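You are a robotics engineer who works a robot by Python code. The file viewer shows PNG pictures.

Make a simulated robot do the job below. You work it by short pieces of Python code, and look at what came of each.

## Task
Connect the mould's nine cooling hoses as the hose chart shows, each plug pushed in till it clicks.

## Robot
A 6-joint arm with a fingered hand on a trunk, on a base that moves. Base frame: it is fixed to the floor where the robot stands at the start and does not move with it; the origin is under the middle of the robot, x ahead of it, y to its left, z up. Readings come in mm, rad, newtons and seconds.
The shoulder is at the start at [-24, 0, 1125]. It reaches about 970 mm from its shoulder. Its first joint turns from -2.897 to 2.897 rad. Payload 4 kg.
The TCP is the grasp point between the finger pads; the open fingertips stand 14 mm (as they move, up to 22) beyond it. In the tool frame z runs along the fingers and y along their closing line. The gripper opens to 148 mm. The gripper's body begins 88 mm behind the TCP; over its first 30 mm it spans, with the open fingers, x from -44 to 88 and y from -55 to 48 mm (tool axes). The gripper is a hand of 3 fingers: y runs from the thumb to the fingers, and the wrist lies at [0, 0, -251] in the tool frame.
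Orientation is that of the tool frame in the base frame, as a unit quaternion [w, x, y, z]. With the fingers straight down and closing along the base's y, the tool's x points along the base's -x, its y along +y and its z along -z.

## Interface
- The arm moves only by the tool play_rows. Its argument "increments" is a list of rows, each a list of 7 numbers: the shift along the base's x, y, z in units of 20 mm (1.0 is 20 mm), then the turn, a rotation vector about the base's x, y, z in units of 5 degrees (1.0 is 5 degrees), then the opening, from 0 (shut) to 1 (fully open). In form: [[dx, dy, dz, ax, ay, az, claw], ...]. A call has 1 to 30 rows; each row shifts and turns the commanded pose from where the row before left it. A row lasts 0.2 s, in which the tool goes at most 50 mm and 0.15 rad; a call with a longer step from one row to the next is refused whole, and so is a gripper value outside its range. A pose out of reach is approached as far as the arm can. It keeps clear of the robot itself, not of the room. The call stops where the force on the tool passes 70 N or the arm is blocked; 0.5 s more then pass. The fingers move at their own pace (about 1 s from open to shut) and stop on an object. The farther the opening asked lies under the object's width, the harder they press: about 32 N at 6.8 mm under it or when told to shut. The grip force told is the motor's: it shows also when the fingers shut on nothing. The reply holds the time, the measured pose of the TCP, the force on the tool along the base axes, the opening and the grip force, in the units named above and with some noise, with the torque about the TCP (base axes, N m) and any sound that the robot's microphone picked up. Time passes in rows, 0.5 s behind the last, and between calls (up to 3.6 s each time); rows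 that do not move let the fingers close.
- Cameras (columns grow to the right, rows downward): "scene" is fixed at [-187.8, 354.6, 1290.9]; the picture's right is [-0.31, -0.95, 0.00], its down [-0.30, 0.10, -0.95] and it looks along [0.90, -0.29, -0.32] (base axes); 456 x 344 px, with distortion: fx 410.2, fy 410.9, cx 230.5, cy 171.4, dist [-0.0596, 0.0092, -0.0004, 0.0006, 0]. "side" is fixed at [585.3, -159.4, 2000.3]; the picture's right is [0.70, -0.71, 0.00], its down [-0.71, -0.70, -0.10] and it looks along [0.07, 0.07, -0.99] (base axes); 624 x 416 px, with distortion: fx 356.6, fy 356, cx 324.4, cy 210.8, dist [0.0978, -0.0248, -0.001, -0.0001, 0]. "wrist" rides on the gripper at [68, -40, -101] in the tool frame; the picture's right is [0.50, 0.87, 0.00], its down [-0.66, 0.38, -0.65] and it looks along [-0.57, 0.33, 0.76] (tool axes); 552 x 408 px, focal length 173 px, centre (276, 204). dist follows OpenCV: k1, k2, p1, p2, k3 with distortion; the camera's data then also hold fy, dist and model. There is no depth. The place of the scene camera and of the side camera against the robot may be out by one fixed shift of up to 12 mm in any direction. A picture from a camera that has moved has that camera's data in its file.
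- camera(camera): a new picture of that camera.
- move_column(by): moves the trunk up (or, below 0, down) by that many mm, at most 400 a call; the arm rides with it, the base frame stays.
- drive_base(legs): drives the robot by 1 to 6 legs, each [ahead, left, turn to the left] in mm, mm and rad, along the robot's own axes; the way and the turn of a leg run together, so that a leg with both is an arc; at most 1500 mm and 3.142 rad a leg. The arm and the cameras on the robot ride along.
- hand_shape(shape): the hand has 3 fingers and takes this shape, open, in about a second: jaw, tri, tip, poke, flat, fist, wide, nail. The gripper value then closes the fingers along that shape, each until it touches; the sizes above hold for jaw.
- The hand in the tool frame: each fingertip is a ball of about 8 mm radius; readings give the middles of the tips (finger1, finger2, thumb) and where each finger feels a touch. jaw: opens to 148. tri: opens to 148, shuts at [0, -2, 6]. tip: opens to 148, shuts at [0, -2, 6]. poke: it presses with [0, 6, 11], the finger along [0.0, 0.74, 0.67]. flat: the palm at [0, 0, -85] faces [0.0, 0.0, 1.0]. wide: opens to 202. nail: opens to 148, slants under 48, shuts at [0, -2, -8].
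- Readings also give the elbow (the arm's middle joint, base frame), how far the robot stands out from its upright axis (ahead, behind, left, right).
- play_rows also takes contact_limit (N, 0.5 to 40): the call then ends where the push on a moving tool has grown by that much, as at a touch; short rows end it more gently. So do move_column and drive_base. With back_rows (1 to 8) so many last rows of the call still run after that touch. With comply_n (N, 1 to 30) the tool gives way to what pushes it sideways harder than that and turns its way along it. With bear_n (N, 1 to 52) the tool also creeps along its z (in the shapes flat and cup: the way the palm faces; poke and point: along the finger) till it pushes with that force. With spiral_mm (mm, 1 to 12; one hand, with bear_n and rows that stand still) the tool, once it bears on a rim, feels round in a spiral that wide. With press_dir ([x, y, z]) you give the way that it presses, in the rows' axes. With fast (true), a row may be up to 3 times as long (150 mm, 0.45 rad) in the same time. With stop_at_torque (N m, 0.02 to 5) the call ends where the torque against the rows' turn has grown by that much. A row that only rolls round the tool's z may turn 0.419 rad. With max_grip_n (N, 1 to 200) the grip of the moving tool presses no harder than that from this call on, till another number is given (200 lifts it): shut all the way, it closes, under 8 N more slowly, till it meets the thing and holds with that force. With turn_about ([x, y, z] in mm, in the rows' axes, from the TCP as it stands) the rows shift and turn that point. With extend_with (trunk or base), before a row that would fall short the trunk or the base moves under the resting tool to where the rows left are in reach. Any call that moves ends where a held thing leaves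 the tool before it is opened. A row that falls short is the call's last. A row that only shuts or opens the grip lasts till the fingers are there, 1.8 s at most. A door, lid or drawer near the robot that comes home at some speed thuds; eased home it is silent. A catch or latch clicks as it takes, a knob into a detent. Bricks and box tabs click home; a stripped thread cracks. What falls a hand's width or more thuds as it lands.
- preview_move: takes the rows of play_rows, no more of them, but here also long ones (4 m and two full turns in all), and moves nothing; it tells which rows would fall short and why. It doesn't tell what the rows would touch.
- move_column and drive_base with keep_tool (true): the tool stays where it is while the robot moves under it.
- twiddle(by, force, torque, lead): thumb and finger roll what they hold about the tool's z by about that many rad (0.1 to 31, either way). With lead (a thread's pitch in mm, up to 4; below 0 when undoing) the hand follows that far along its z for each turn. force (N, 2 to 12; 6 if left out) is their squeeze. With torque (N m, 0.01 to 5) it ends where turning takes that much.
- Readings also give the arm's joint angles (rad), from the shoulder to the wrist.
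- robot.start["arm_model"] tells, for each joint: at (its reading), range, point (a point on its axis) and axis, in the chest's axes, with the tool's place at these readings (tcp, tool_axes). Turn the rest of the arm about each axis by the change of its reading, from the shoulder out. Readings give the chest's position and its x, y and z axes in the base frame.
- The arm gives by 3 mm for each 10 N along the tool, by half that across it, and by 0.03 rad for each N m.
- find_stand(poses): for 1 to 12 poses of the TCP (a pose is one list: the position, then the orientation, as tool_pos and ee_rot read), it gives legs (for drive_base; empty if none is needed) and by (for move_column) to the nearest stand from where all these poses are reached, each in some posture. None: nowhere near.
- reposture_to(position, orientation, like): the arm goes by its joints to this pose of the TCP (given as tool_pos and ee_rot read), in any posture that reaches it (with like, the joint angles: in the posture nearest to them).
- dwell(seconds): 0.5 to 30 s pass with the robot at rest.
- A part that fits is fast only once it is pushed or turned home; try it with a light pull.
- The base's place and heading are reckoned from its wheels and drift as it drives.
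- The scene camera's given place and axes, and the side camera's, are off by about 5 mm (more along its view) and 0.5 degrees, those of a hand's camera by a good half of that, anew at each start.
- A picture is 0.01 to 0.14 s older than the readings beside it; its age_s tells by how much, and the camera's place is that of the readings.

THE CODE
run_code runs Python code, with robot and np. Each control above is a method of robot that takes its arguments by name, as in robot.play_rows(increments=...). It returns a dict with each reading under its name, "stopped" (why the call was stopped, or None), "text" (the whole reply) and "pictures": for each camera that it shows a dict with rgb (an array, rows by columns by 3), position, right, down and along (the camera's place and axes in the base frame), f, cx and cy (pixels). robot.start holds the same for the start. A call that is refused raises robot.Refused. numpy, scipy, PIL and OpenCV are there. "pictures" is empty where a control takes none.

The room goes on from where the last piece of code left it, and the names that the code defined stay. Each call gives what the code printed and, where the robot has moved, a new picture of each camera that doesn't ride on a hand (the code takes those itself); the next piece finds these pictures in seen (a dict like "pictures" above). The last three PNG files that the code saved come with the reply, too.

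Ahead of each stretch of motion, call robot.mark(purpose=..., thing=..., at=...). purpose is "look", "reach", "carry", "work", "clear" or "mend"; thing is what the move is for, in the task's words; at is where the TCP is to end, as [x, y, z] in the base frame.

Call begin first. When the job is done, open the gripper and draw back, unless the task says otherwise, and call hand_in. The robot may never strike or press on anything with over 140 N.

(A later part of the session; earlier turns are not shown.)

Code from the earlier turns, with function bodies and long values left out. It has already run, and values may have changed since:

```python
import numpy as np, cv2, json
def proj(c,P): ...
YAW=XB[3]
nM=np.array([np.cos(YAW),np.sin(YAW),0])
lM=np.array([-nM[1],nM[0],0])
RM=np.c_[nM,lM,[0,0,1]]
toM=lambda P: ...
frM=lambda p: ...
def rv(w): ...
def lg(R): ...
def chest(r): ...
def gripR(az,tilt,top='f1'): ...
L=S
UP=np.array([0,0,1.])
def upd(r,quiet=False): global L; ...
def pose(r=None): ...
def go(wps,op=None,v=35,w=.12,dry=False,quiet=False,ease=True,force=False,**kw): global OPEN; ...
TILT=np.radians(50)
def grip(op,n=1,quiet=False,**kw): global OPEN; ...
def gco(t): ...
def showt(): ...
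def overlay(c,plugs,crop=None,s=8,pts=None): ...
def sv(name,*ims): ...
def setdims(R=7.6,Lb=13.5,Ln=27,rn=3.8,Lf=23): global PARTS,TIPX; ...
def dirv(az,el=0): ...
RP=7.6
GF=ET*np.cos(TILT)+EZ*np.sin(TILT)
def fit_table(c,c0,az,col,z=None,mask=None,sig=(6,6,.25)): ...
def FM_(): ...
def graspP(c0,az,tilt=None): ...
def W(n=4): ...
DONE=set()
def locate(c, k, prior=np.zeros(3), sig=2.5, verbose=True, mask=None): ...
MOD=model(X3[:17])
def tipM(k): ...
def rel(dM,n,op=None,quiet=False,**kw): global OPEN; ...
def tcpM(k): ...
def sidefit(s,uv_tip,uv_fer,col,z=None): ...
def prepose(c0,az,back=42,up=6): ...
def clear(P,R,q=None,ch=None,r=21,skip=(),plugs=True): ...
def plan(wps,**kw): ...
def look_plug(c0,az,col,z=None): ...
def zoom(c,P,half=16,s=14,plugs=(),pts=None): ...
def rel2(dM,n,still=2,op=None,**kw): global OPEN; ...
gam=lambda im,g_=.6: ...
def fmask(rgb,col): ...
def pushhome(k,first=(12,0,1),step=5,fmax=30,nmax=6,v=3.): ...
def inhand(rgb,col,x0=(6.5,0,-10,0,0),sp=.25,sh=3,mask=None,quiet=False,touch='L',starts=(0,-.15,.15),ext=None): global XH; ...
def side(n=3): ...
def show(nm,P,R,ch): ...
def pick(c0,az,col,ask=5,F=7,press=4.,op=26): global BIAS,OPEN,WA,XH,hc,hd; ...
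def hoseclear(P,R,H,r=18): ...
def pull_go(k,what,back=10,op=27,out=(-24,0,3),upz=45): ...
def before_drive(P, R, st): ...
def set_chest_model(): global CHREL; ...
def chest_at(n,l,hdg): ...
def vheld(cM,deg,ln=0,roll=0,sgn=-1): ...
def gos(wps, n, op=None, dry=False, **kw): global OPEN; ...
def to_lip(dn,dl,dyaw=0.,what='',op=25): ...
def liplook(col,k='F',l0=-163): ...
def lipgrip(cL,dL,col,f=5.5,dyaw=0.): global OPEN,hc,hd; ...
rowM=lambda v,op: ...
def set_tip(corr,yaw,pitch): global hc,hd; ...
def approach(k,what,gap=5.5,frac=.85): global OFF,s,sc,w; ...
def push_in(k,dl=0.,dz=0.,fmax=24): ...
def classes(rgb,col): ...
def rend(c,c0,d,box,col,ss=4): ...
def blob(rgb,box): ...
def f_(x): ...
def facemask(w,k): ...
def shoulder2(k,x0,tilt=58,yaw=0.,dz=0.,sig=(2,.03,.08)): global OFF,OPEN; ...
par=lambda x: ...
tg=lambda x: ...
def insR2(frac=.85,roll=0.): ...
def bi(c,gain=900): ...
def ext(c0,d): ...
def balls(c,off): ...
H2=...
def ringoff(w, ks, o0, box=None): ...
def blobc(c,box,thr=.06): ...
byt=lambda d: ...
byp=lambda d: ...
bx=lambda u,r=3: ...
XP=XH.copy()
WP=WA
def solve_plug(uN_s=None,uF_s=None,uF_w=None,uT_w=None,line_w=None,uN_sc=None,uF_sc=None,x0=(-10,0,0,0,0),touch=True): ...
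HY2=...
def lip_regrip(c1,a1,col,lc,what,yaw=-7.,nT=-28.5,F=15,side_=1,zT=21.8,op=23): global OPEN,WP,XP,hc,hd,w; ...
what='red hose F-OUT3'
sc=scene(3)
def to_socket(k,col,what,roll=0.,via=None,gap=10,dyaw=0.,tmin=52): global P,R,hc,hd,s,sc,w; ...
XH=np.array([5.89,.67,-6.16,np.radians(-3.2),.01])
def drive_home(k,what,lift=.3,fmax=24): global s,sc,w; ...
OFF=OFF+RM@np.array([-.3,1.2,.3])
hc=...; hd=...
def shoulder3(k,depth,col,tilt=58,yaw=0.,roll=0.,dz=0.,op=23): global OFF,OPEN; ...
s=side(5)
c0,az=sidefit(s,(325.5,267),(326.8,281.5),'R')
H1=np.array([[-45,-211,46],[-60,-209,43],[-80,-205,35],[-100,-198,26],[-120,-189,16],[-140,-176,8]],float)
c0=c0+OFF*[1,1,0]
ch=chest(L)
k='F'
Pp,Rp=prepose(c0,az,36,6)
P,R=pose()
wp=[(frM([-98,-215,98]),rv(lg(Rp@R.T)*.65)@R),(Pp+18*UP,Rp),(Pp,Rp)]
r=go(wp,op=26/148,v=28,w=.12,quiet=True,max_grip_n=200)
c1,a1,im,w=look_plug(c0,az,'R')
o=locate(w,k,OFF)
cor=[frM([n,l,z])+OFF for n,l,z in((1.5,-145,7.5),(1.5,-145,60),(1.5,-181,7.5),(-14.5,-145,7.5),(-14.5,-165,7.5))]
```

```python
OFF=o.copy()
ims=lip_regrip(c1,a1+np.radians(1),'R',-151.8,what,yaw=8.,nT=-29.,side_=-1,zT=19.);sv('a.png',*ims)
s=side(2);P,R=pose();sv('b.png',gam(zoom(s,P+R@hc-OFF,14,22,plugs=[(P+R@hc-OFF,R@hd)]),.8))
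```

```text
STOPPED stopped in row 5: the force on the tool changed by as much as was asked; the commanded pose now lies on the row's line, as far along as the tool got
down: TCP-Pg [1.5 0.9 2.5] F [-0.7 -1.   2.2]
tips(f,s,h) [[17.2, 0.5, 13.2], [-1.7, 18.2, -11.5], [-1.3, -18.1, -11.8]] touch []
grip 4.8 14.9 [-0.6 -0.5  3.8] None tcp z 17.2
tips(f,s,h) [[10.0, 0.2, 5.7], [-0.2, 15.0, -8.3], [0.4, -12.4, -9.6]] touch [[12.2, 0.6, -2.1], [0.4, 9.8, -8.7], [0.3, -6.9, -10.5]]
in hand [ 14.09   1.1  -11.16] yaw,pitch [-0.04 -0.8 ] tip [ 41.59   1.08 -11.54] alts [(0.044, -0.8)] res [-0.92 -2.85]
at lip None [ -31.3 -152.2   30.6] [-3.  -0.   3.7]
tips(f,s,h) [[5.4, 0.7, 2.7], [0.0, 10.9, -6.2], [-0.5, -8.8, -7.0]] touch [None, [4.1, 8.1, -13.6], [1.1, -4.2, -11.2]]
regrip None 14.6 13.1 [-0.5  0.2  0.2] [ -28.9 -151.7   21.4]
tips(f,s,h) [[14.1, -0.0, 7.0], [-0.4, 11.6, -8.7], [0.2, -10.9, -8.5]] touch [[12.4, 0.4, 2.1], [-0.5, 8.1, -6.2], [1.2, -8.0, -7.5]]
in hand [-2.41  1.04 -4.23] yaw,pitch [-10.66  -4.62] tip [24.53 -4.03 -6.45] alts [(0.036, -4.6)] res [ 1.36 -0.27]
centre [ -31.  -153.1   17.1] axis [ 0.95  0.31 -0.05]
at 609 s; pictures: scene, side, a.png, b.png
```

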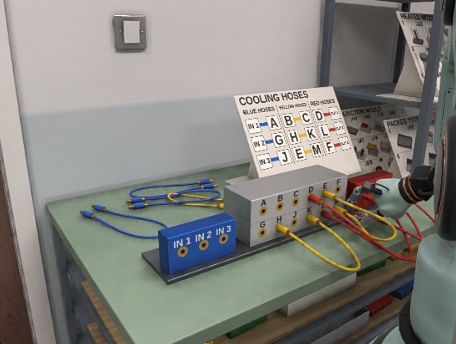

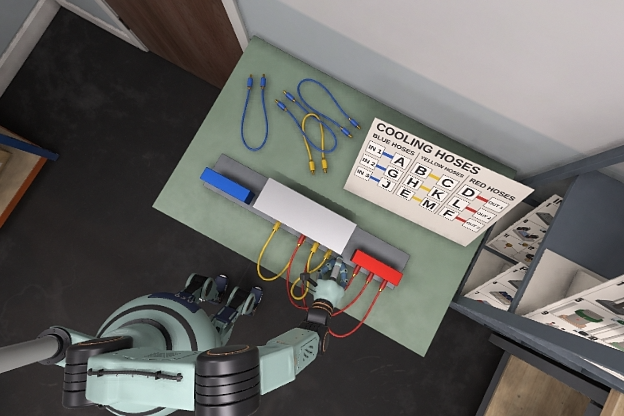

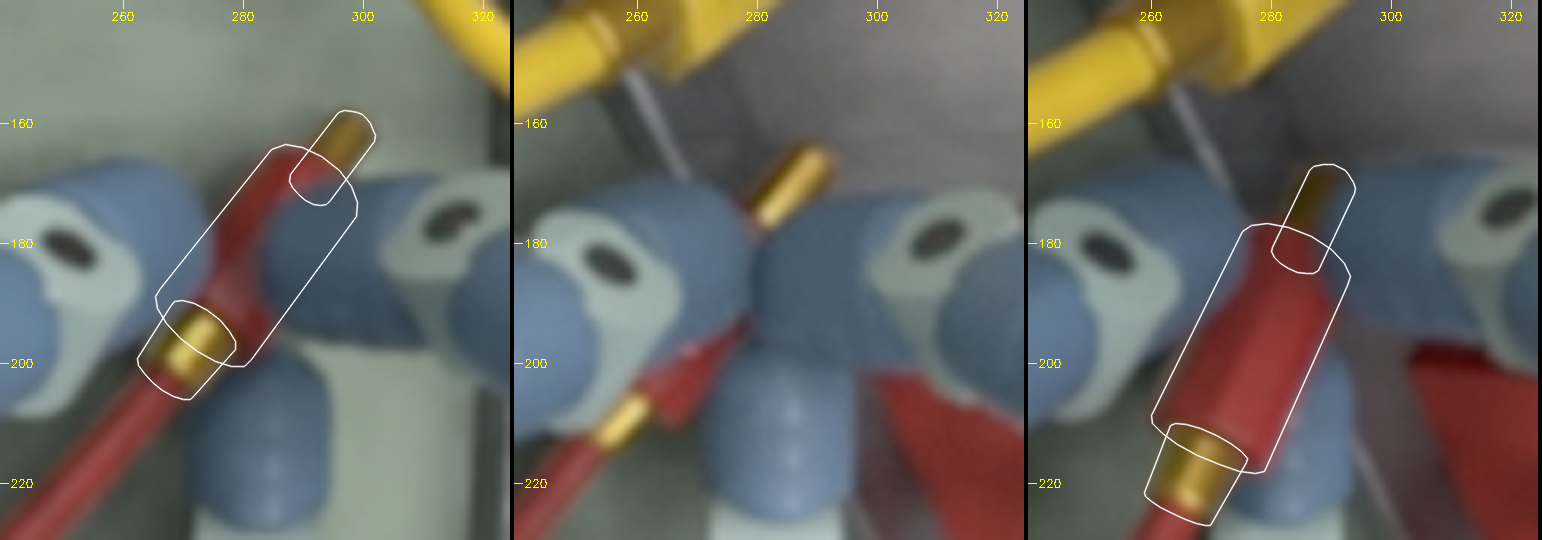

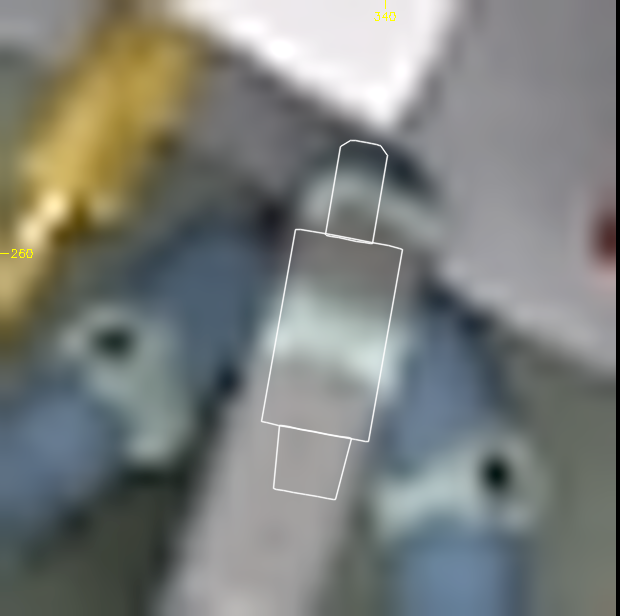

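```python
P,R=pose();v=R@hd;yw=np.arctan2(v@lM,v@nM);R1=rv(UP*(np.radians(10)-yw))@R
at=lambda c:(frM(c)-R1@hc,R1)
wp=[at([-30,-157,21.5]),at([-20,-155.5,22]),at([-20,-155.3,21.2])]
robot.mark(purpose='mend',thing=what+', regrip the plug farther back on the lip',at=list(map(float,frM([-29,-156,21]))))
print(toM(wp[-1][0]).round(1),{a_:(round(float(b_[0]),1),b_[1]) for a_,b_ in clear(wp[-1][0]-OFF*[1,1,0],R1,r=16).items() if b_[0]<12})
r=go(wp,v=5,w=.07,ease=False,quiet=True);print(toM(pose()[0]).round(1),FM_().round(1));showt()
w1=W(1);P,R=pose();R2=gripR(YAW+np.radians(12),np.radians(52));P2=frM([-29,-156.3,20.8])
o_=23/148;dr=lg(R2@R.T)/np.radians(5);d=(P2-P)@RM
rw=lambda v,f,op:[float(x) for x in np.r_[RM@np.array(v,float)/20,dr*f,op]]
rows=[rw([0,0,0],0,o_),rw([d[0]*.5,d[1]*.4,0],.5,o_),rw([d[0]*.4,d[1]*.4,d[2]*.3],.5,o_),rw([d[0]*.1,d[1]*.2,d[2]*.7],0,o_),rw([0,0,0],0,o_),rw([0,0,.01],0,0),rw([0,0,0],0,0),rw([0,0,0],0,0)]
OPEN=0;r=upd(robot.play_rows(increments=rows,max_grip_n=15),True);print('regrip',r['stopped'],r['gripper_force'],r['grip_width'],FM_().round(1),toM(pose()[0]).round(1));showt()
w=W(2);hc,hd,im2=inhand(w['rgb'],'R',x0=(8,0,-4,0,-.05),sp=.2,starts=(0,));P,R=pose();print('centre',toM(P+R@hc).round(1),'axis',((R@hd)@RM).round(2))
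s=side(2);sv('a.png',gam(overlay(w1,[],(240,140,325,230),6),.7),im2,gam(zoom(s,P+R@hc-OFF,14,19,plugs=[(P+R@hc-OFF,R@hd)]),.8))
```

```text
[ -17.7 -154.2   25.5] {'mould': (1.7, 3), 'red': (9.4, 10), 'plate': (-0.1, 20), 'table': (7.5, 21), 'plugM': (-1.7, 24)}
[ -22.4 -155.1   26.2] [-9.1 -0.7  2.3]
tips(f,s,h) [[14.1, -0.0, 7.0], [-0.5, 12.3, -7.6], [-0.2, -11.4, -8.2]] touch [[12.3, 0.1, 2.2], [0.5, 7.9, -5.9], [2.8, -7.9, -8.9]]
regrip None 14.8 12.3 [-5.1 -0.5  6.2] [ -25.2 -155.9   22.3]
tips(f,s,h) [[14.1, -0.0, 7.0], [-0.8, 12.7, -6.6], [-0.6, -13.0, -9.1]] touch [[10.8, -0.1, 2.4], [1.3, 7.8, -7.8], [0.5, -7.4, -5.8]]
in hand [-2.19  0.36 -5.66] yaw,pitch [-9.76  3.2 ] tip [24.87 -4.3  -4.12] alts [(0.032, 3.2)] res [-1.08 -0.12]
centre [ -27.  -156.6   16.6] axis [0.93 0.37 0.1 ]
at 614 s; pictures: scene, side, a.png
```

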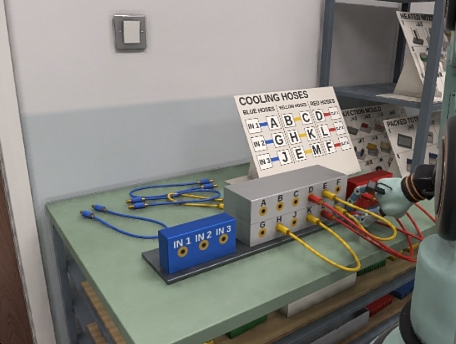

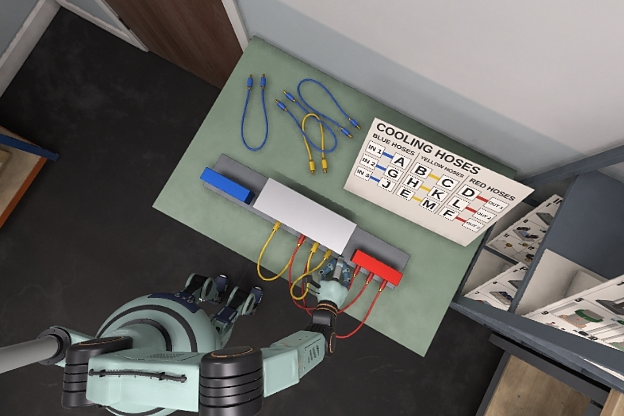

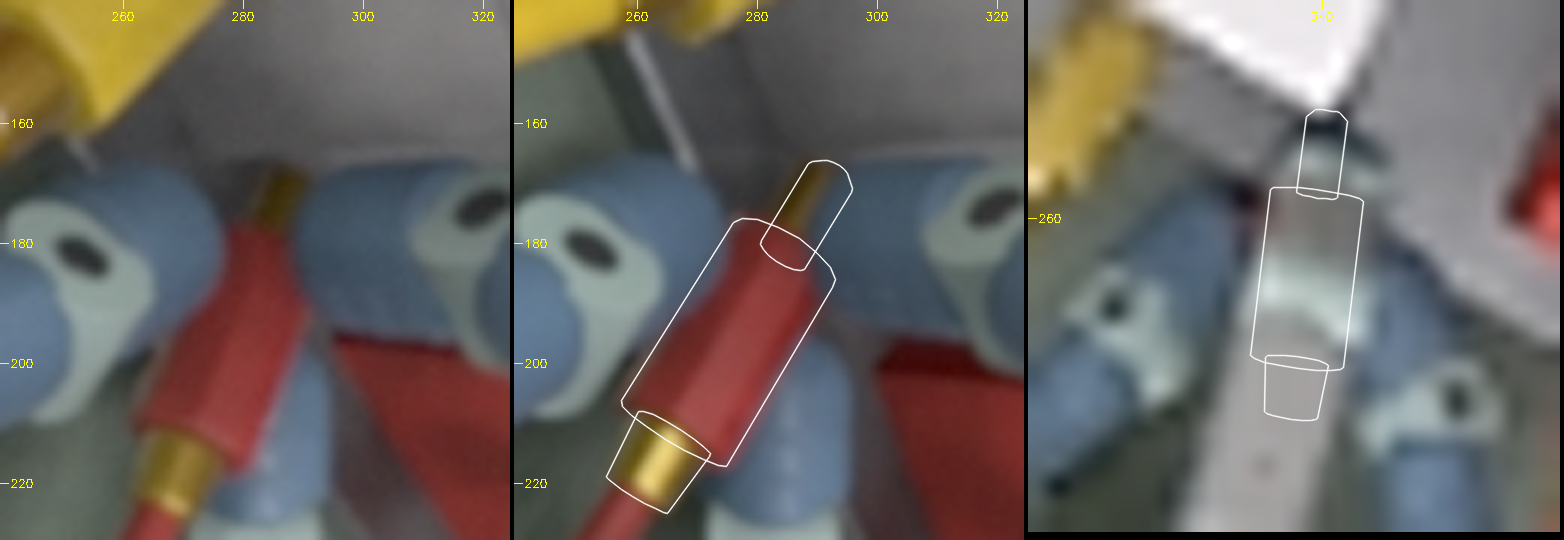

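```python
P,R=pose();R1=gripR(YAW+np.radians(12),TILT);P1=frM([-55,-165,20.5])
r=go([(P+RM@np.array([-8,-2,1]),R),(frM([-45,-163,22]),R1),(P1,R1)],v=8,w=.07,quiet=True);print(toM(pose()[0]).round(1),FM_().round(1))
r=grip(26/148,1,quiet=True);r=rel([-9,-2,5],2,quiet=True);showt()
w=W(4);P,R=pose();c1,a1,e=fit_table(w,frM([-57,-165,RP]),YAW+np.radians(24),'R',mask=fmask(w['rgb'],'R'));print(toM(c1),np.degrees(a1-YAW),e,gco((c1-P)@R))
s=side(3);sv('a.png',gam(overlay(w,[(c1,dirv(a1))],s=6),.7),gam(zoom(s,c1-OFF,14,19,plugs=[(c1-OFF*[1,1,0],dirv(a1))]),.8))
```

```text
[ -53.3 -163.3   19. ] [1.7 0.8 2.1]
tips(f,s,h) [[15.7, 0.1, 12.4], [-2.2, 15.8, -11.4], [-2.8, -18.1, -12.1]] touch []
[ -59.21 -162.25    7.6 ] 30.42939967589547 0.03304489937195096 [  3.45  -2.28 -13.81]
at 618 s; pictures: scene, side, a.png
```

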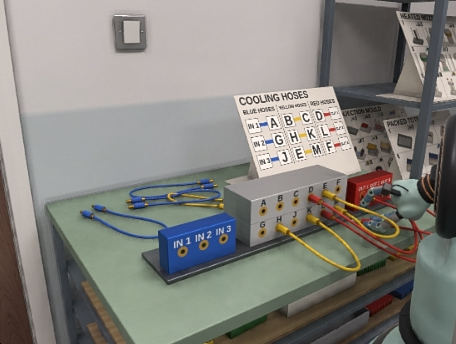

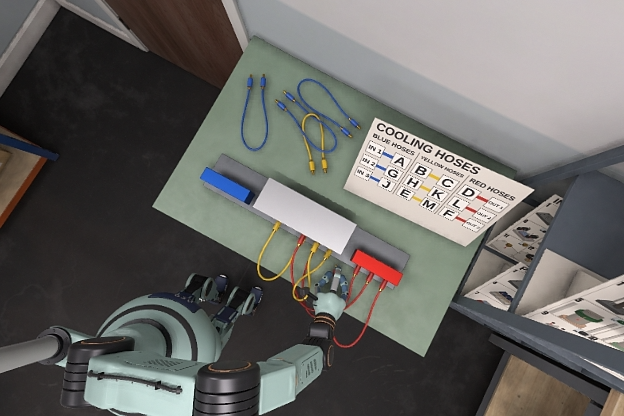

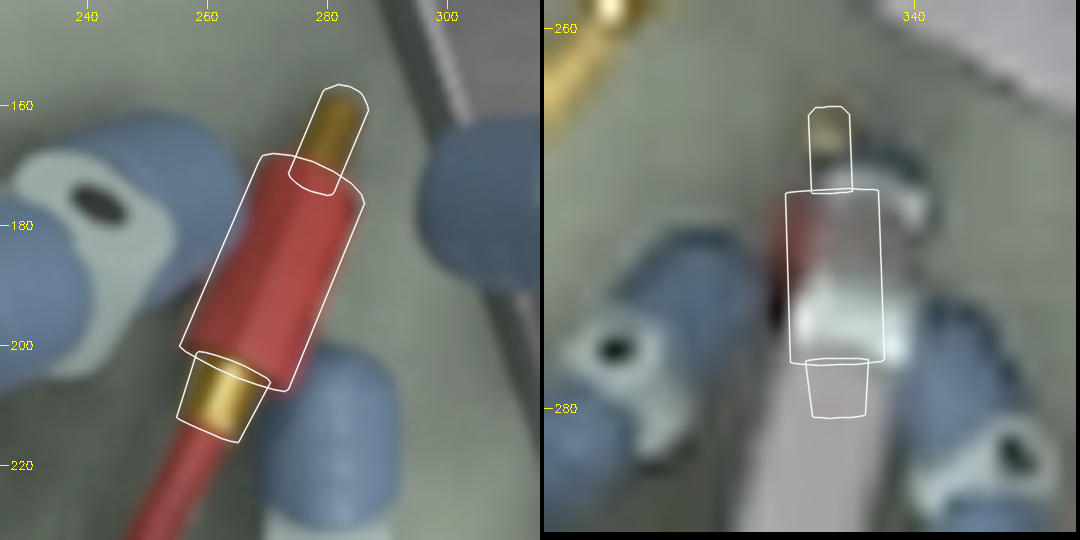

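```python
def lip_regrip(c1,a1,col,lt,what,yaw=-7.,nT=-28.5,F=15,side_=1,dz=-7.,op=23,back=1.0):
    # lt: where the nose tip is to lie (l, arm's frame); side_=+1: the guiding wall is on the right
    global OPEN,hc,hd,XP,WP,w
    im=pick(c1-back*dirv(a1),a1,col,F=5,ask=6.5,press=2.5);XP=XH.copy();WP=WA
    T_=L.get('touch') or []
    if sum(t is not None and not isinstance(t,str) for t in T_)<2 or abs(XH[2]+10)>3.5 or not 2<XH[0]<11.5:print('CHECK pick');return [im]
    P,R=pose();R2=gripR(YAW+np.radians(yaw),np.radians(52))
    tipo=(R2@(hc+TIPX*hd))@RM;P2=frM([nT-(np.clip(XH[0],4,10)-7),lt-tipo[1]+side_*.8,28.0])
    Rm=rv(lg(R2@R.T)*.7)@R;M2=lambda v:P2+RM@np.array(v,float)
    wp=[(P+RM@np.array([-1,0,10]),rv(lg(R2@R.T)*.1)@R),(M2([-20,5*side_,4]),Rm),(M2([-10,6*side_,3.5]),R2),(M2([-1.5,5*side_,2.5]),R2),(P2,R2)]
    robot.mark(purpose='carry',thing=what+', plug onto the lip for a firm grip',at=list(map(float,P2)))
    r=go(wp,v=10,w=.11,quiet=True,ease=False);print('at lip',r['stopped'],toM(pose()[0]).round(1),FM_().round(1));showt()
    w1=W(1);i1=gam(overlay(w1,[],(240,140,325,230),6),.7)
    if r['stopped']:return [im,i1]
    P=pose()[0];d=np.array([np.clip(nT-toM(P)[0],-3,3),0,dz]);d[1]=d[0]*np.tan(np.radians(yaw))
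    robot.mark(purpose='reach',thing=what+', firm grip on the plug at the lip',at=list(map(float,P+RM@d)))
    o_=op/148;rows=[rowM([0,0,0],o_),rowM(d,o_),rowM([0,0,0],o_),rowM([0,0,.01],0)]+[rowM([0,0,0],0)]*2
    OPEN=0;r=upd(robot.play_rows(increments=rows,max_grip_n=F),True);print('regrip',r['stopped'],r['gripper_force'],r['grip_width'],FM_().round(1),toM(pose()[0]).round(1));showt()
    w=W(2);hc,hd,im2=inhand(w['rgb'],col,x0=(6,0,-4,0,-.08),sp=.2,starts=(0,),mask=facemask(w,'OUT1' if lt<0 else 'IN1'));P,R=pose()
    print('centre',toM(P+R@hc).round(1),'axis',((R@hd)@RM).round(2))
    return [im,i1,im2]
ims=lip_regrip(c1,a1,'R',-148.0,what,yaw=12.,nT=-29.5,side_=-1);sv('a.png',*ims)
s=side(2);P,R=pose();sv('b.png',gam(zoom(s,P+R@hc-OFF,14,22,plugs=[(P+R@hc-OFF,R@hd)]),.8))
```

```text
STOPPED stopped in row 5: the force on the tool changed by as much as was asked; the commanded pose now lies on the row's line, as far along as the tool got
down: TCP-Pg [-1.5  1.4  2. ] F [-1.6  0.6  1.6]
tips(f,s,h) [[17.7, 0.2, 12.0], [-2.3, 17.9, -11.1], [-1.8, -17.6, -11.6]] touch [None, None, [2.0, -17.0, -21.6]]
grip 5.0 15.2 [-1.9  1.1  1.1] None tcp z 19.1
tips(f,s,h) [[7.8, -0.5, 3.9], [1.4, 13.2, -8.3], [-0.1, -14.3, -10.4]] touch [[11.4, -3.0, -1.8], [-0.2, 7.4, -9.9], [0.7, -10.0, -10.7]]
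in hand [ 12.33  -3.23 -10.71] yaw,pitch [-6.88 -0.45] tip [ 39.63  -6.53 -10.93] alts [(0.035, -0.4)] res [-1.35 -2.74]
CHECK pick
at 622 s; pictures: scene, side, a.png, b.png
```

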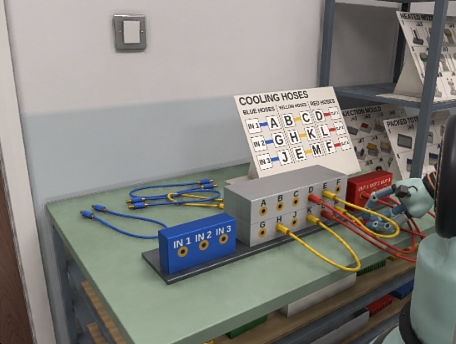

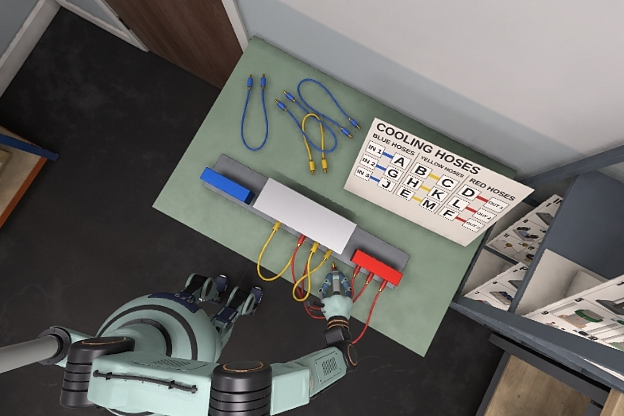

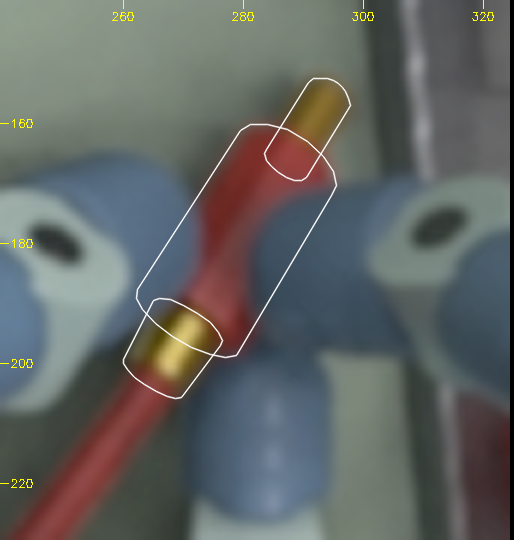

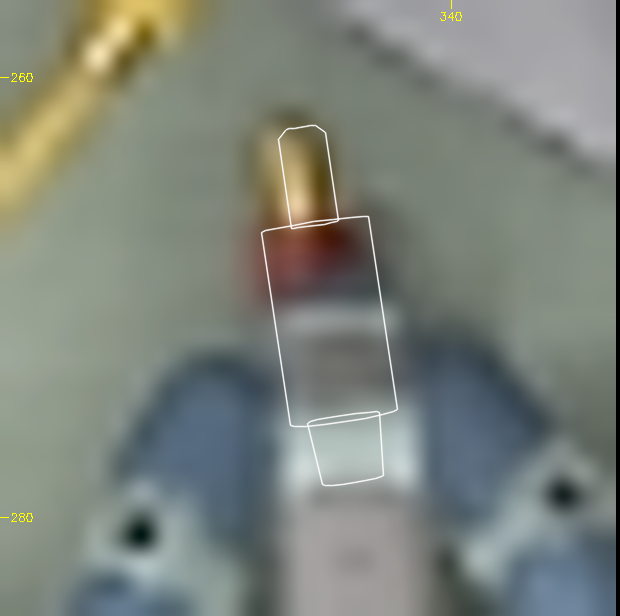

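```python
def to_lip2(col,lt,what,yaw=-7.,nT=-28.5,F=15,side_=1,dz=-7.,op=23):
    global OPEN,hc,hd,w
    P,R=pose();R2=gripR(YAW+np.radians(yaw),np.radians(52))
    tipo=(R2@(hc+TIPX*hd))@RM;P2=frM([nT-(np.clip(XH[0],4,10)-7),lt-tipo[1]+side_*.8,28.0])
    Rm=rv(lg(R2@R.T)*.7)@R;M2=lambda v:P2+RM@np.array(v,float)
    wp=[(P+RM@np.array([-1,0,10]),rv(lg(R2@R.T)*.1)@R),(M2([-20,5*side_,4]),Rm),(M2([-10,6*side_,3.5]),R2),(M2([-1.5,5*side_,2.5]),R2),(P2,R2)]
    robot.mark(purpose='carry',thing=what+', plug onto the lip for a firm grip',at=list(map(float,P2)))
    r=go(wp,v=10,w=.11,quiet=True,ease=False);print('at lip',r['stopped'],toM(pose()[0]).round(1),FM_().round(1));showt()
    w1=W(1);i1=gam(overlay(w1,[],(240,140,325,230),6),.7)
    if r['stopped']:return [i1]
    P=pose()[0];d=np.array([np.clip(nT-toM(P)[0],-3,3),0,dz]);d[1]=d[0]*np.tan(np.radians(yaw))
    robot.mark(purpose='reach',thing=what+', firm grip on the plug at the lip',at=list(map(float,P+RM@d)))
    o_=op/148;rows=[rowM([0,0,0],o_),rowM(d,o_),rowM([0,0,0],o_),rowM([0,0,.01],0)]+[rowM([0,0,0],0)]*2
    OPEN=0;r=upd(robot.play_rows(increments=rows,max_grip_n=F),True);print('regrip',r['stopped'],r['gripper_force'],r['grip_width'],FM_().round(1),toM(pose()[0]).round(1));showt()
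    w=W(2);hc,hd,im2=inhand(w['rgb'],col,x0=(6,0,-4,0,-.08),sp=.2,starts=(0,),mask=facemask(w,'OUT1' if lt<0 else 'IN1'));P,R=pose()
    print('centre',toM(P+R@hc).round(1),'axis',((R@hd)@RM).round(2))
    return [i1,im2]
def pickok():
    T_=L.get('touch') or []
    return sum(t is not None and not isinstance(t,str) for t in T_)>=2 and abs(XH[2]+10)<3.5 and 2<XH[0]<11 and abs(XH[3])<.17
def repinch(col,f=6.5):
    global OPEN,hc,hd
    P,R=pose();c=P+R@hc;d=R@hd;R2=gripR(np.arctan2(d[1],d[0]),TILT);P2=c-R2@(GF*f);P2[2]=P[2]
    dr=lg(R2@R.T)/np.radians(5);rw=lambda v,f_,op:[float(x) for x in np.r_[np.array(v)/20,dr*f_,op]];o_=24/148;OPEN=6.5/148
    rows=[rw([0,0,0],0,o_),rw((P2-P)/2+2.5*UP,.5,o_),rw((P2-P)/2,.5,o_),rw(-2.5*UP,0,o_),rw(-.8*UP,0,OPEN)]+[rw([0,0,0],0,OPEN)]*4
    r=upd(robot.play_rows(increments=rows,max_grip_n=5),True);print('grip',r['gripper_force'],r['grip_width'],FM_().round(1),'tcp z %.1f'%toM(pose()[0])[2]);showt()
    hc,hd,im=inhand(W(3)['rgb'],col,x0=(f,0,-10.5,0,0),sp=.008);return im
ims=[repinch('R')]
if pickok():ims+=to_lip2('R',-148.0,what,yaw=12.,nT=-29.5,side_=-1)
sv('a.png',*ims);s=side(2);P,R=pose();sv('b.png',gam(zoom(s,P+R@hc-OFF,14,22,plugs=[(P+R@hc-OFF,R@hd)]),.8))
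```

```text
grip 5.0 20.2 [-3.2  0.5  1.5] tcp z 17.9
tips(f,s,h) [[9.0, 0.0, 5.1], [-0.8, 14.2, -9.1], [-1.0, -12.7, -9.5]] touch [[10.9, -0.9, -1.4], [-1.5, 7.9, -9.7], [-0.3, -9.7, -12.8]]
in hand [ 8.86 -1.17 -9.91] yaw,pitch [-1.62 -0.62] tip [ 36.34  -1.94 -10.21] alts [(0.037, -0.6)] res [-0.02 -2.13]
at lip None [ -30.5 -159.6   27.2] [-1.4  0.6  1.6]
tips(f,s,h) [[9.0, 0.0, 5.1], [-0.8, 14.7, -8.5], [-1.0, -12.7, -9.5]] touch [[12.3, 0.6, -2.2], [-0.3, 7.6, -8.3], [-1.7, -7.3, -10.6]]
regrip None 14.5 14.6 [-0.5  1.   1.9] [ -29.9 -158.2   22.2]
tips(f,s,h) [[14.9, -0.1, 10.0], [0.5, 12.0, -7.1], [0.1, -9.7, -7.6]] touch [[17.7, -0.0, 4.6], [0.2, 8.3, -5.1], [1.5, -5.2, -5.4]]
in hand [ 9.2   0.75 -3.48] yaw,pitch [-4.73 -8.46] tip [36.31 -1.49 -7.52] alts [(0.08, -8.5)] res [-0.25 -3.22]
centre [ -20.7 -156.9   19.1] axis [ 0.95  0.29 -0.11]
at 629 s; pictures: scene, side, a.png, b.png
```

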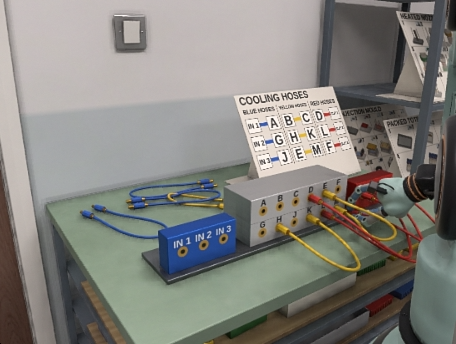

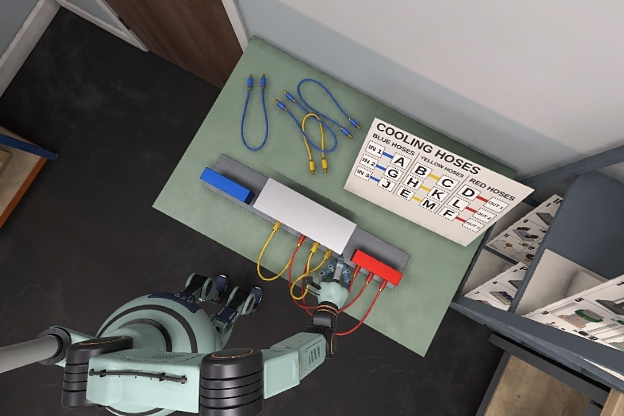

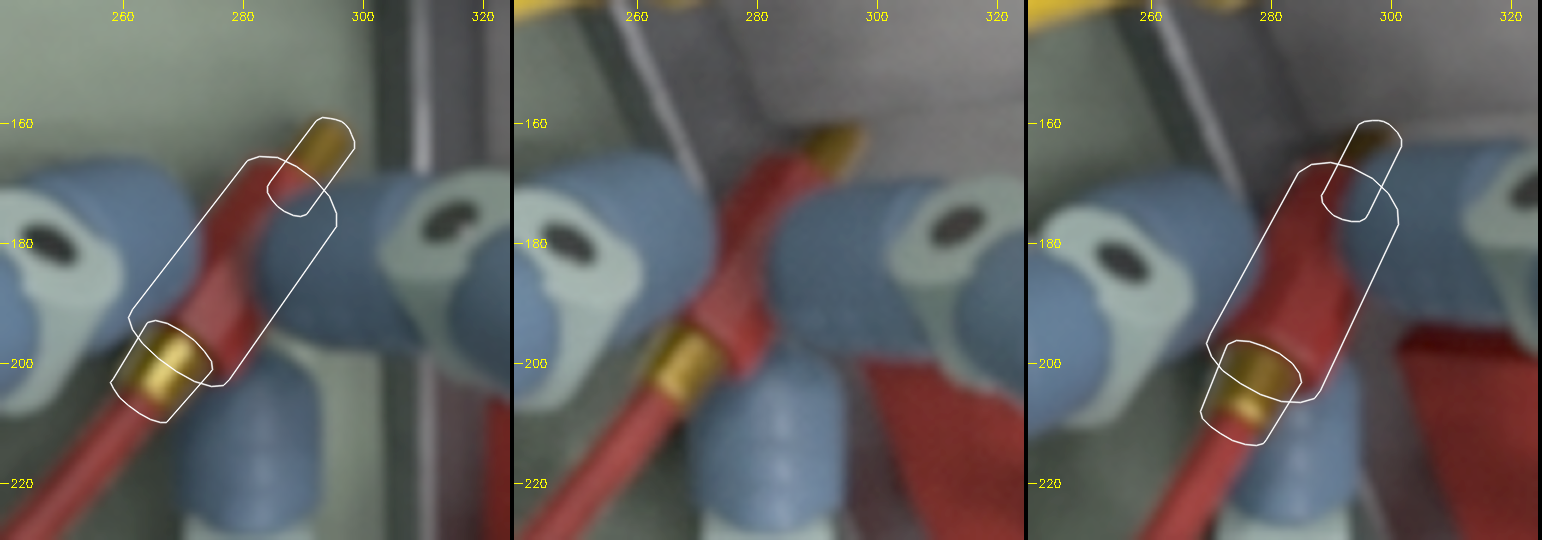

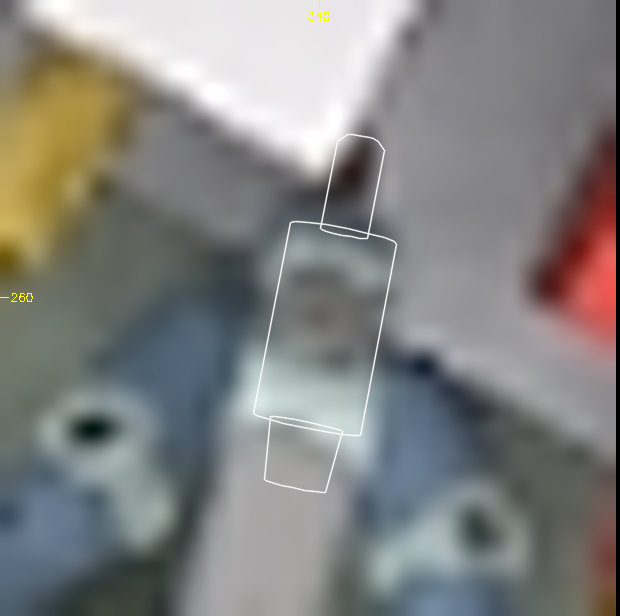

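```python
to_socket('F','R',what,roll=9,dyaw=1.5,via=[[-7,-2,7],[-21,-2,42],[-22,22,64]])
```

```text
in hand [ 9.47  1.03 -4.13] yaw,pitch [-4.93 -8.84] tip [36.54 -1.31 -8.35] alts [(0.084, -8.8)] res [ 0.68 -4.31]
move [-18.2  47.9  63.7] tilt 63
rows 10 ikerr 0.0002 margin 0.34 maxstep 0.11 minJ6 0.91 qend [ 1.19  0.78  2.23  2.04  1.1  -1.77]
clear {'mould': (11.0, 'sph3', 'row0'), 'plate': (4.3, 'sph10', 'row0'), 'table': (5.1, 'sph21', 'row0'), 'plugE': (10.4, 'sph22', 'row10')}
None [-0.27  0.5   0.3 ] 14.1 15.0
tips(f,s,h) [[14.7, -1.3, 8.4], [0.5, 12.0, -7.1], [-0.2, -10.2, -7.6]] touch [[13.6, -0.8, 3.5], [0.8, 7.6, -4.9], [0.5, -6.1, -5.6]]
[('F', 29, array([-1.84,  0.12]), 0.31)] [-7.87 -0.31 -0.26] [1.   0.02 0.07]
top nose [328.3 253.6] [327.84 253.06] scene model [342.2 191. ] wrist model [[276.8, 204.1], [297.9, 161.6]]
at 632 s; pictures: scene, side, a.png, b.png
```

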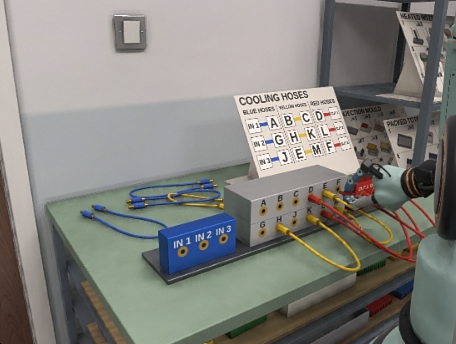

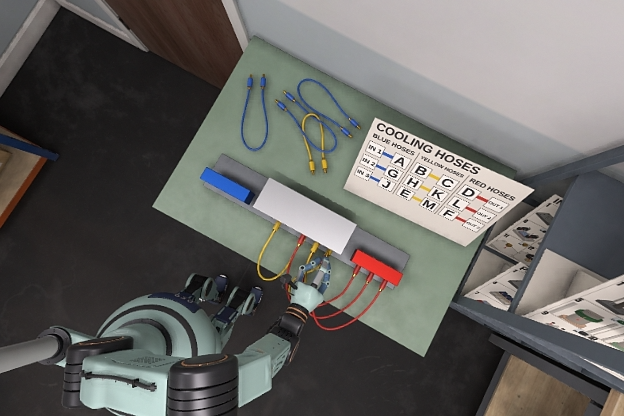

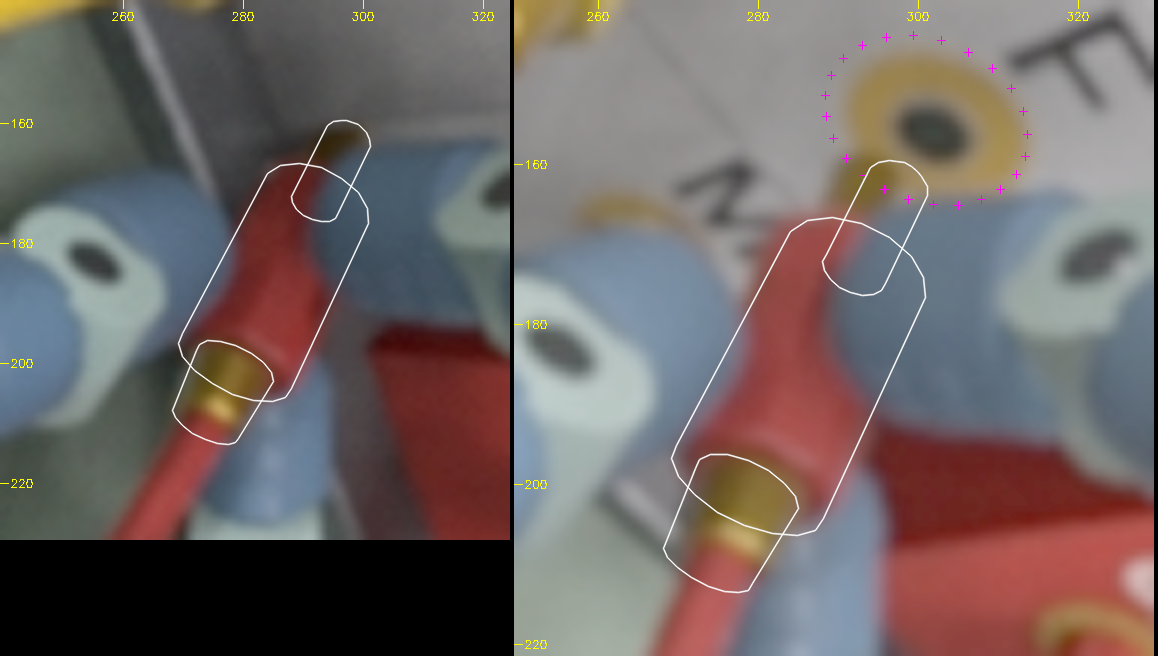

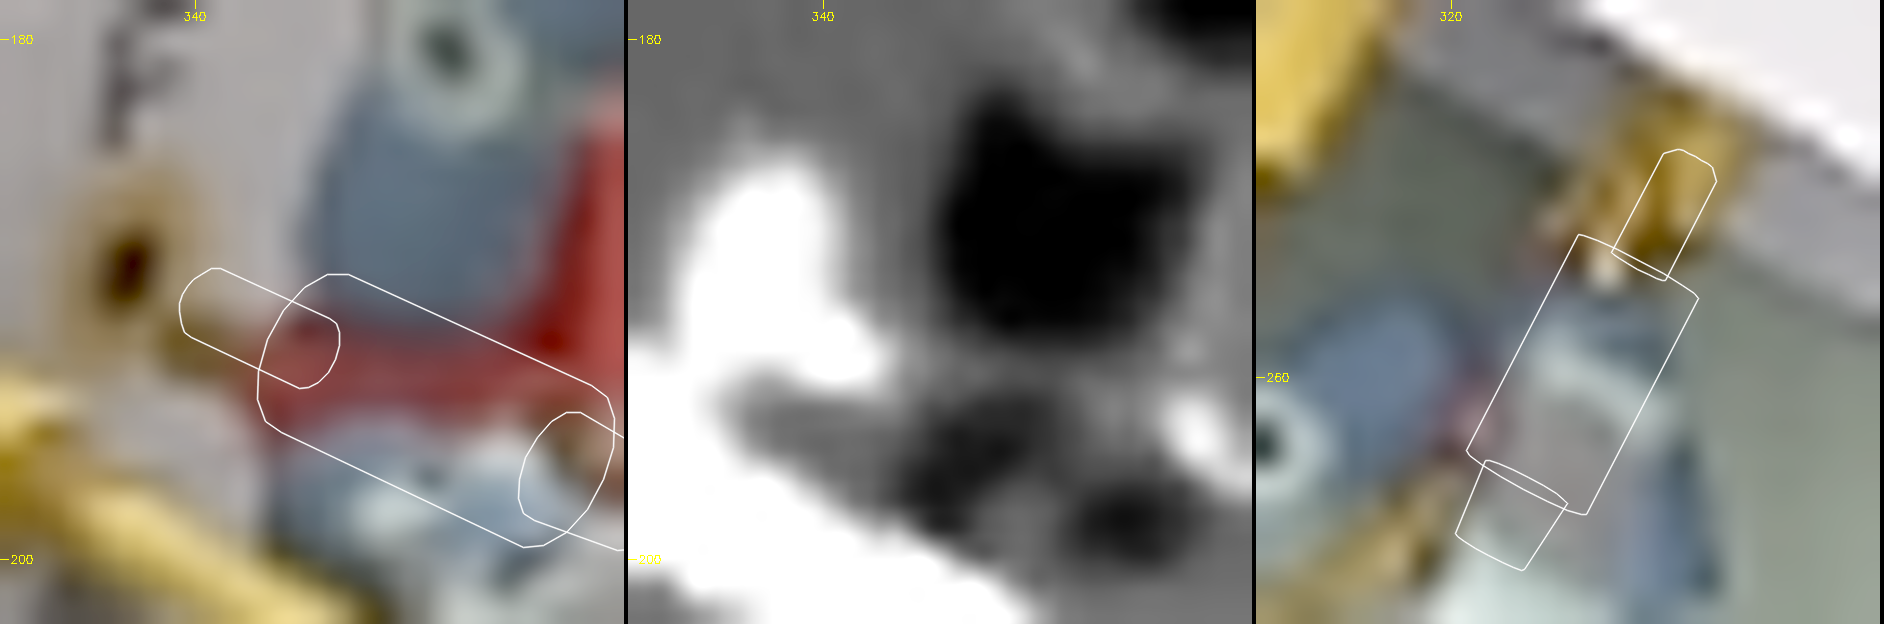

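```python
k='F';OFF=locate(w,k,OFF);print(proj(w,[MOD[k]+OFF]),proj(sc,[MOD[k]]))
hc,hd=solve_plug(uF_w=np.array([277.8,203.4]),uT_w=np.array([294.4,160.9]),uN_sc=np.array([341.2,192.2]),uF_sc=np.array([354.3,195.4]),x0=(-8,1,-2,.03,0))
pl=[(P+R@hc-OFF,R@hd)]
sv('a.png',gam(overlay(w,[(P+R@hc,R@hd)],(255,140,325,222),7,proj(w,[MOD[k]+OFF])),.55),gam(zoom(sc,MOD[k]-24*nM,12,24,plugs=pl),.6),gam(zoom(s,MOD[k]-30*nM,12,24,plugs=pl),.7))
```

```text
rings [('F', [1.2, 1.8], np.float64(9.92), 28), ('J', [0.2, 1.5], np.float64(10.1), 48)] off M [-1.5   0.8   1.31] res 0.9 dP [-0.74  0.06  1.12]
[[301.97 156.  ]] [[337.41 188.89]]
tip [-8.3  3.1 -3.1] yaw,pitch [ 2.  -3.3] res [ 1.1 -1.2 -0.3  0.   0.5 -0.4  1.7  2.2  0.8  1.   0.3] sd [0.5 0.7 0.5]
in hand [ 9.7 -0.4 -3.8] [ 0.96 -0.08 -0.28]
at 632 s; pictures: a.png
```

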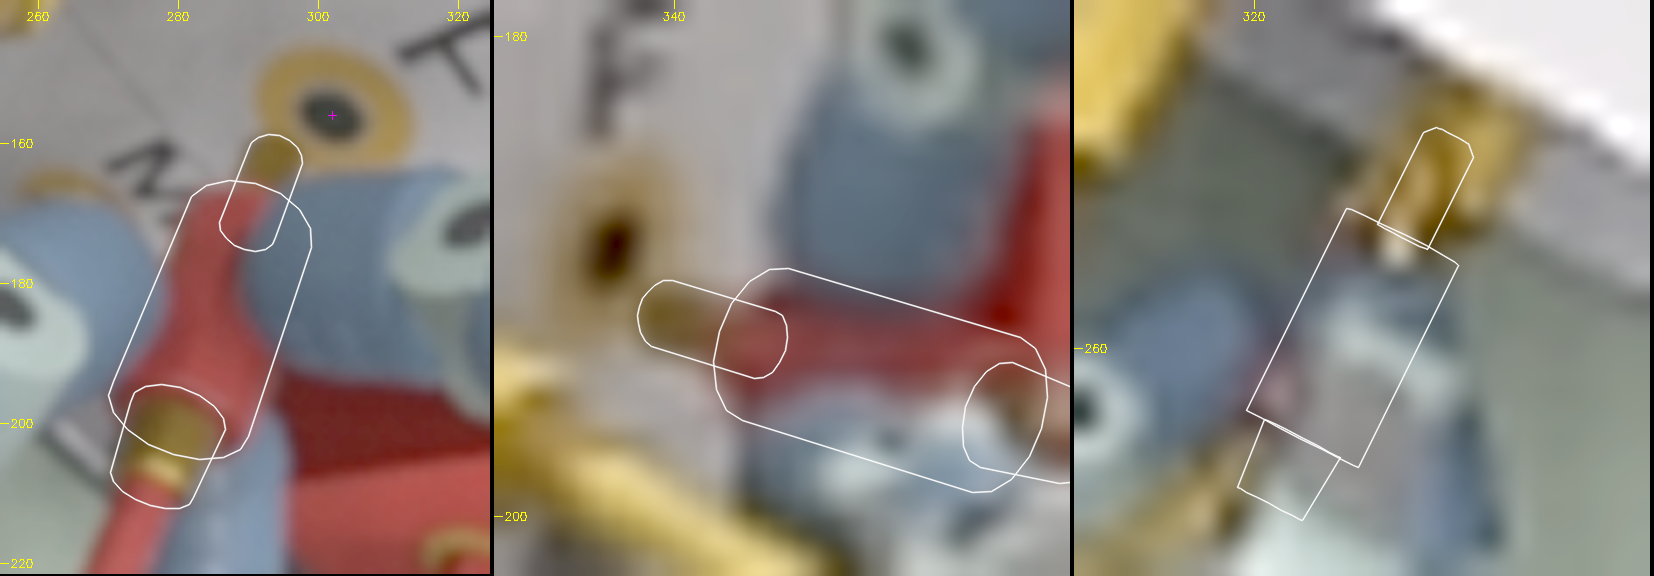

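```python
import inspect
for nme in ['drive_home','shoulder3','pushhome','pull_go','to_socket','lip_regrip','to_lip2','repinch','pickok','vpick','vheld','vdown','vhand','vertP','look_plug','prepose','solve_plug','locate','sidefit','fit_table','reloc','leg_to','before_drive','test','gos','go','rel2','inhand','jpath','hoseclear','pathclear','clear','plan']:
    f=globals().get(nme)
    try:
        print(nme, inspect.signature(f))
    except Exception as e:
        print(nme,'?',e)
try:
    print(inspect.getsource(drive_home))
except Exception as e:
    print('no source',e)
print(k,what,OFF,hc,hd,DONE)
print(tipM(),tcpM())
```

```text
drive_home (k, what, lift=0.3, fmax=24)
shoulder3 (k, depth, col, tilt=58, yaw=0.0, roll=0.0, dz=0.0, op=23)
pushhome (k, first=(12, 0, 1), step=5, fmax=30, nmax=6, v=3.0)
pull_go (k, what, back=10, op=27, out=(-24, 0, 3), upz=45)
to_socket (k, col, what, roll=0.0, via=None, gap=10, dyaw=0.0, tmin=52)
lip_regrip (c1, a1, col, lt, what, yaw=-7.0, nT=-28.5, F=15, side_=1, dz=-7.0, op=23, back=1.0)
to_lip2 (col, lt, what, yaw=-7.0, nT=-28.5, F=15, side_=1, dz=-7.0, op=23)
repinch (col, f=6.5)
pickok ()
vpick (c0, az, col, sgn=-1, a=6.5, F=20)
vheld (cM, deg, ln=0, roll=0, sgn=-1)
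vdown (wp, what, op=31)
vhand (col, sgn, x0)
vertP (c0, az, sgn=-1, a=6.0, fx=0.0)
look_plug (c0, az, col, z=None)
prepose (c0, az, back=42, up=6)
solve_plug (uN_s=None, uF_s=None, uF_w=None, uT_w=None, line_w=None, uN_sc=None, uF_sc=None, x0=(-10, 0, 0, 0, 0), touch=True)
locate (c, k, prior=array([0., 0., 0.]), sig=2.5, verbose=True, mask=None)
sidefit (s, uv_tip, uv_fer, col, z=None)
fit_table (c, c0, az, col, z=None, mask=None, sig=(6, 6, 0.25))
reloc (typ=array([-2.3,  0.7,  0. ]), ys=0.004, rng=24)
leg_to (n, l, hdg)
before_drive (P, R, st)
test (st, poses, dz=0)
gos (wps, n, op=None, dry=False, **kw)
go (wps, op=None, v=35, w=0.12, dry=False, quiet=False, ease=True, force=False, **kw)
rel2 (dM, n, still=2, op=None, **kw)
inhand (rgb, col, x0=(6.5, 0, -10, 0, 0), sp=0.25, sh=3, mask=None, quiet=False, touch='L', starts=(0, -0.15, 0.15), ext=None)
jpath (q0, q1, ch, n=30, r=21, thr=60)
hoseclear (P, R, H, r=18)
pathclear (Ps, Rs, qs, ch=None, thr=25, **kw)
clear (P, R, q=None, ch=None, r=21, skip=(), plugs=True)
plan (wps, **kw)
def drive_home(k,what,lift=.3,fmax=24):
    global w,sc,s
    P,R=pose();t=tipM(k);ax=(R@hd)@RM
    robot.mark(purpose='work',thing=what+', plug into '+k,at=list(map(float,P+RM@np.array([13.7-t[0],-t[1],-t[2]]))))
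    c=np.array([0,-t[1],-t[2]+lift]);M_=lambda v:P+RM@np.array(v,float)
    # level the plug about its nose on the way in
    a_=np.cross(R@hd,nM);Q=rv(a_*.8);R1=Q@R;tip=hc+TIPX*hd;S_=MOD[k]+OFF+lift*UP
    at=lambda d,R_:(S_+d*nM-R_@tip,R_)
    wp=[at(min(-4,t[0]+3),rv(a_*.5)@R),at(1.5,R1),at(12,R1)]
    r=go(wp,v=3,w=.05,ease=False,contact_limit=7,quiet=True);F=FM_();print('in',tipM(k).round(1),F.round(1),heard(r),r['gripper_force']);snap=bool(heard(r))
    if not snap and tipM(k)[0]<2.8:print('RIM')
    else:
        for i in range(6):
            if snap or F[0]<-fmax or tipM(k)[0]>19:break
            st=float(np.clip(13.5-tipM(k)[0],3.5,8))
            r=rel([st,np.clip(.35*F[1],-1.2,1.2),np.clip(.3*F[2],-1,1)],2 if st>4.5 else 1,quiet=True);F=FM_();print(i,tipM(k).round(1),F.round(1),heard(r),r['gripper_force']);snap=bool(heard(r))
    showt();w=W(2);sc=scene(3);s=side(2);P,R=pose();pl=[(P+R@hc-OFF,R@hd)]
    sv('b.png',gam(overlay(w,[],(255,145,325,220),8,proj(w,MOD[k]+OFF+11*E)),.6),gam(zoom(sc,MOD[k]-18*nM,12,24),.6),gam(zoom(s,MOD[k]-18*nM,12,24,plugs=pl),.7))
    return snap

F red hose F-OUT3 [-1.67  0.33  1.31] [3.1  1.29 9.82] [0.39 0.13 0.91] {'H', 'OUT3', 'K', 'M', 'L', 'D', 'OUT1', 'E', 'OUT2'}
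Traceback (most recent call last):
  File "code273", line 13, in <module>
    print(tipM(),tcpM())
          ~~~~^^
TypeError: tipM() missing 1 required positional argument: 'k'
at 632 s; pictures: none, as the robot has not moved
```

```python
print(tipM('F'))
snap=drive_home('F',what);print(snap)
```

```text
[-8.33  3.09 -3.09]
STOPPED stopped in row 8: the force on the tool changed by as much as was asked; the commanded pose now lies on the row's line, as far along as the tool got
in [8.3 0.2 0.7] [-1.9 -1.2 -0.9] [] 14.8
0 [9.2 0.1 0.1] [-10.9   0.1   2. ] [] 15.0
1 [11.8  0.3  0.7] [-15.1   1.    0. ] [] 14.8
2 [13.9  0.7  3.2] [-19.4  -2.    0.9] [] 15.2
3 [18.6  1.7  1.8] [-17.1  -1.1   1.2] ['heard: snap'] 15.2
tips(f,s,h) [[10.8, -0.3, 8.8], [-1.9, 11.1, -9.4], [-0.2, -10.2, -7.6]] touch [[12.5, 0.2, 2.8], [-0.2, 7.1, -7.2], [1.4, -6.0, -6.9]]
True
at 636 s; pictures: scene, side, b.png
```

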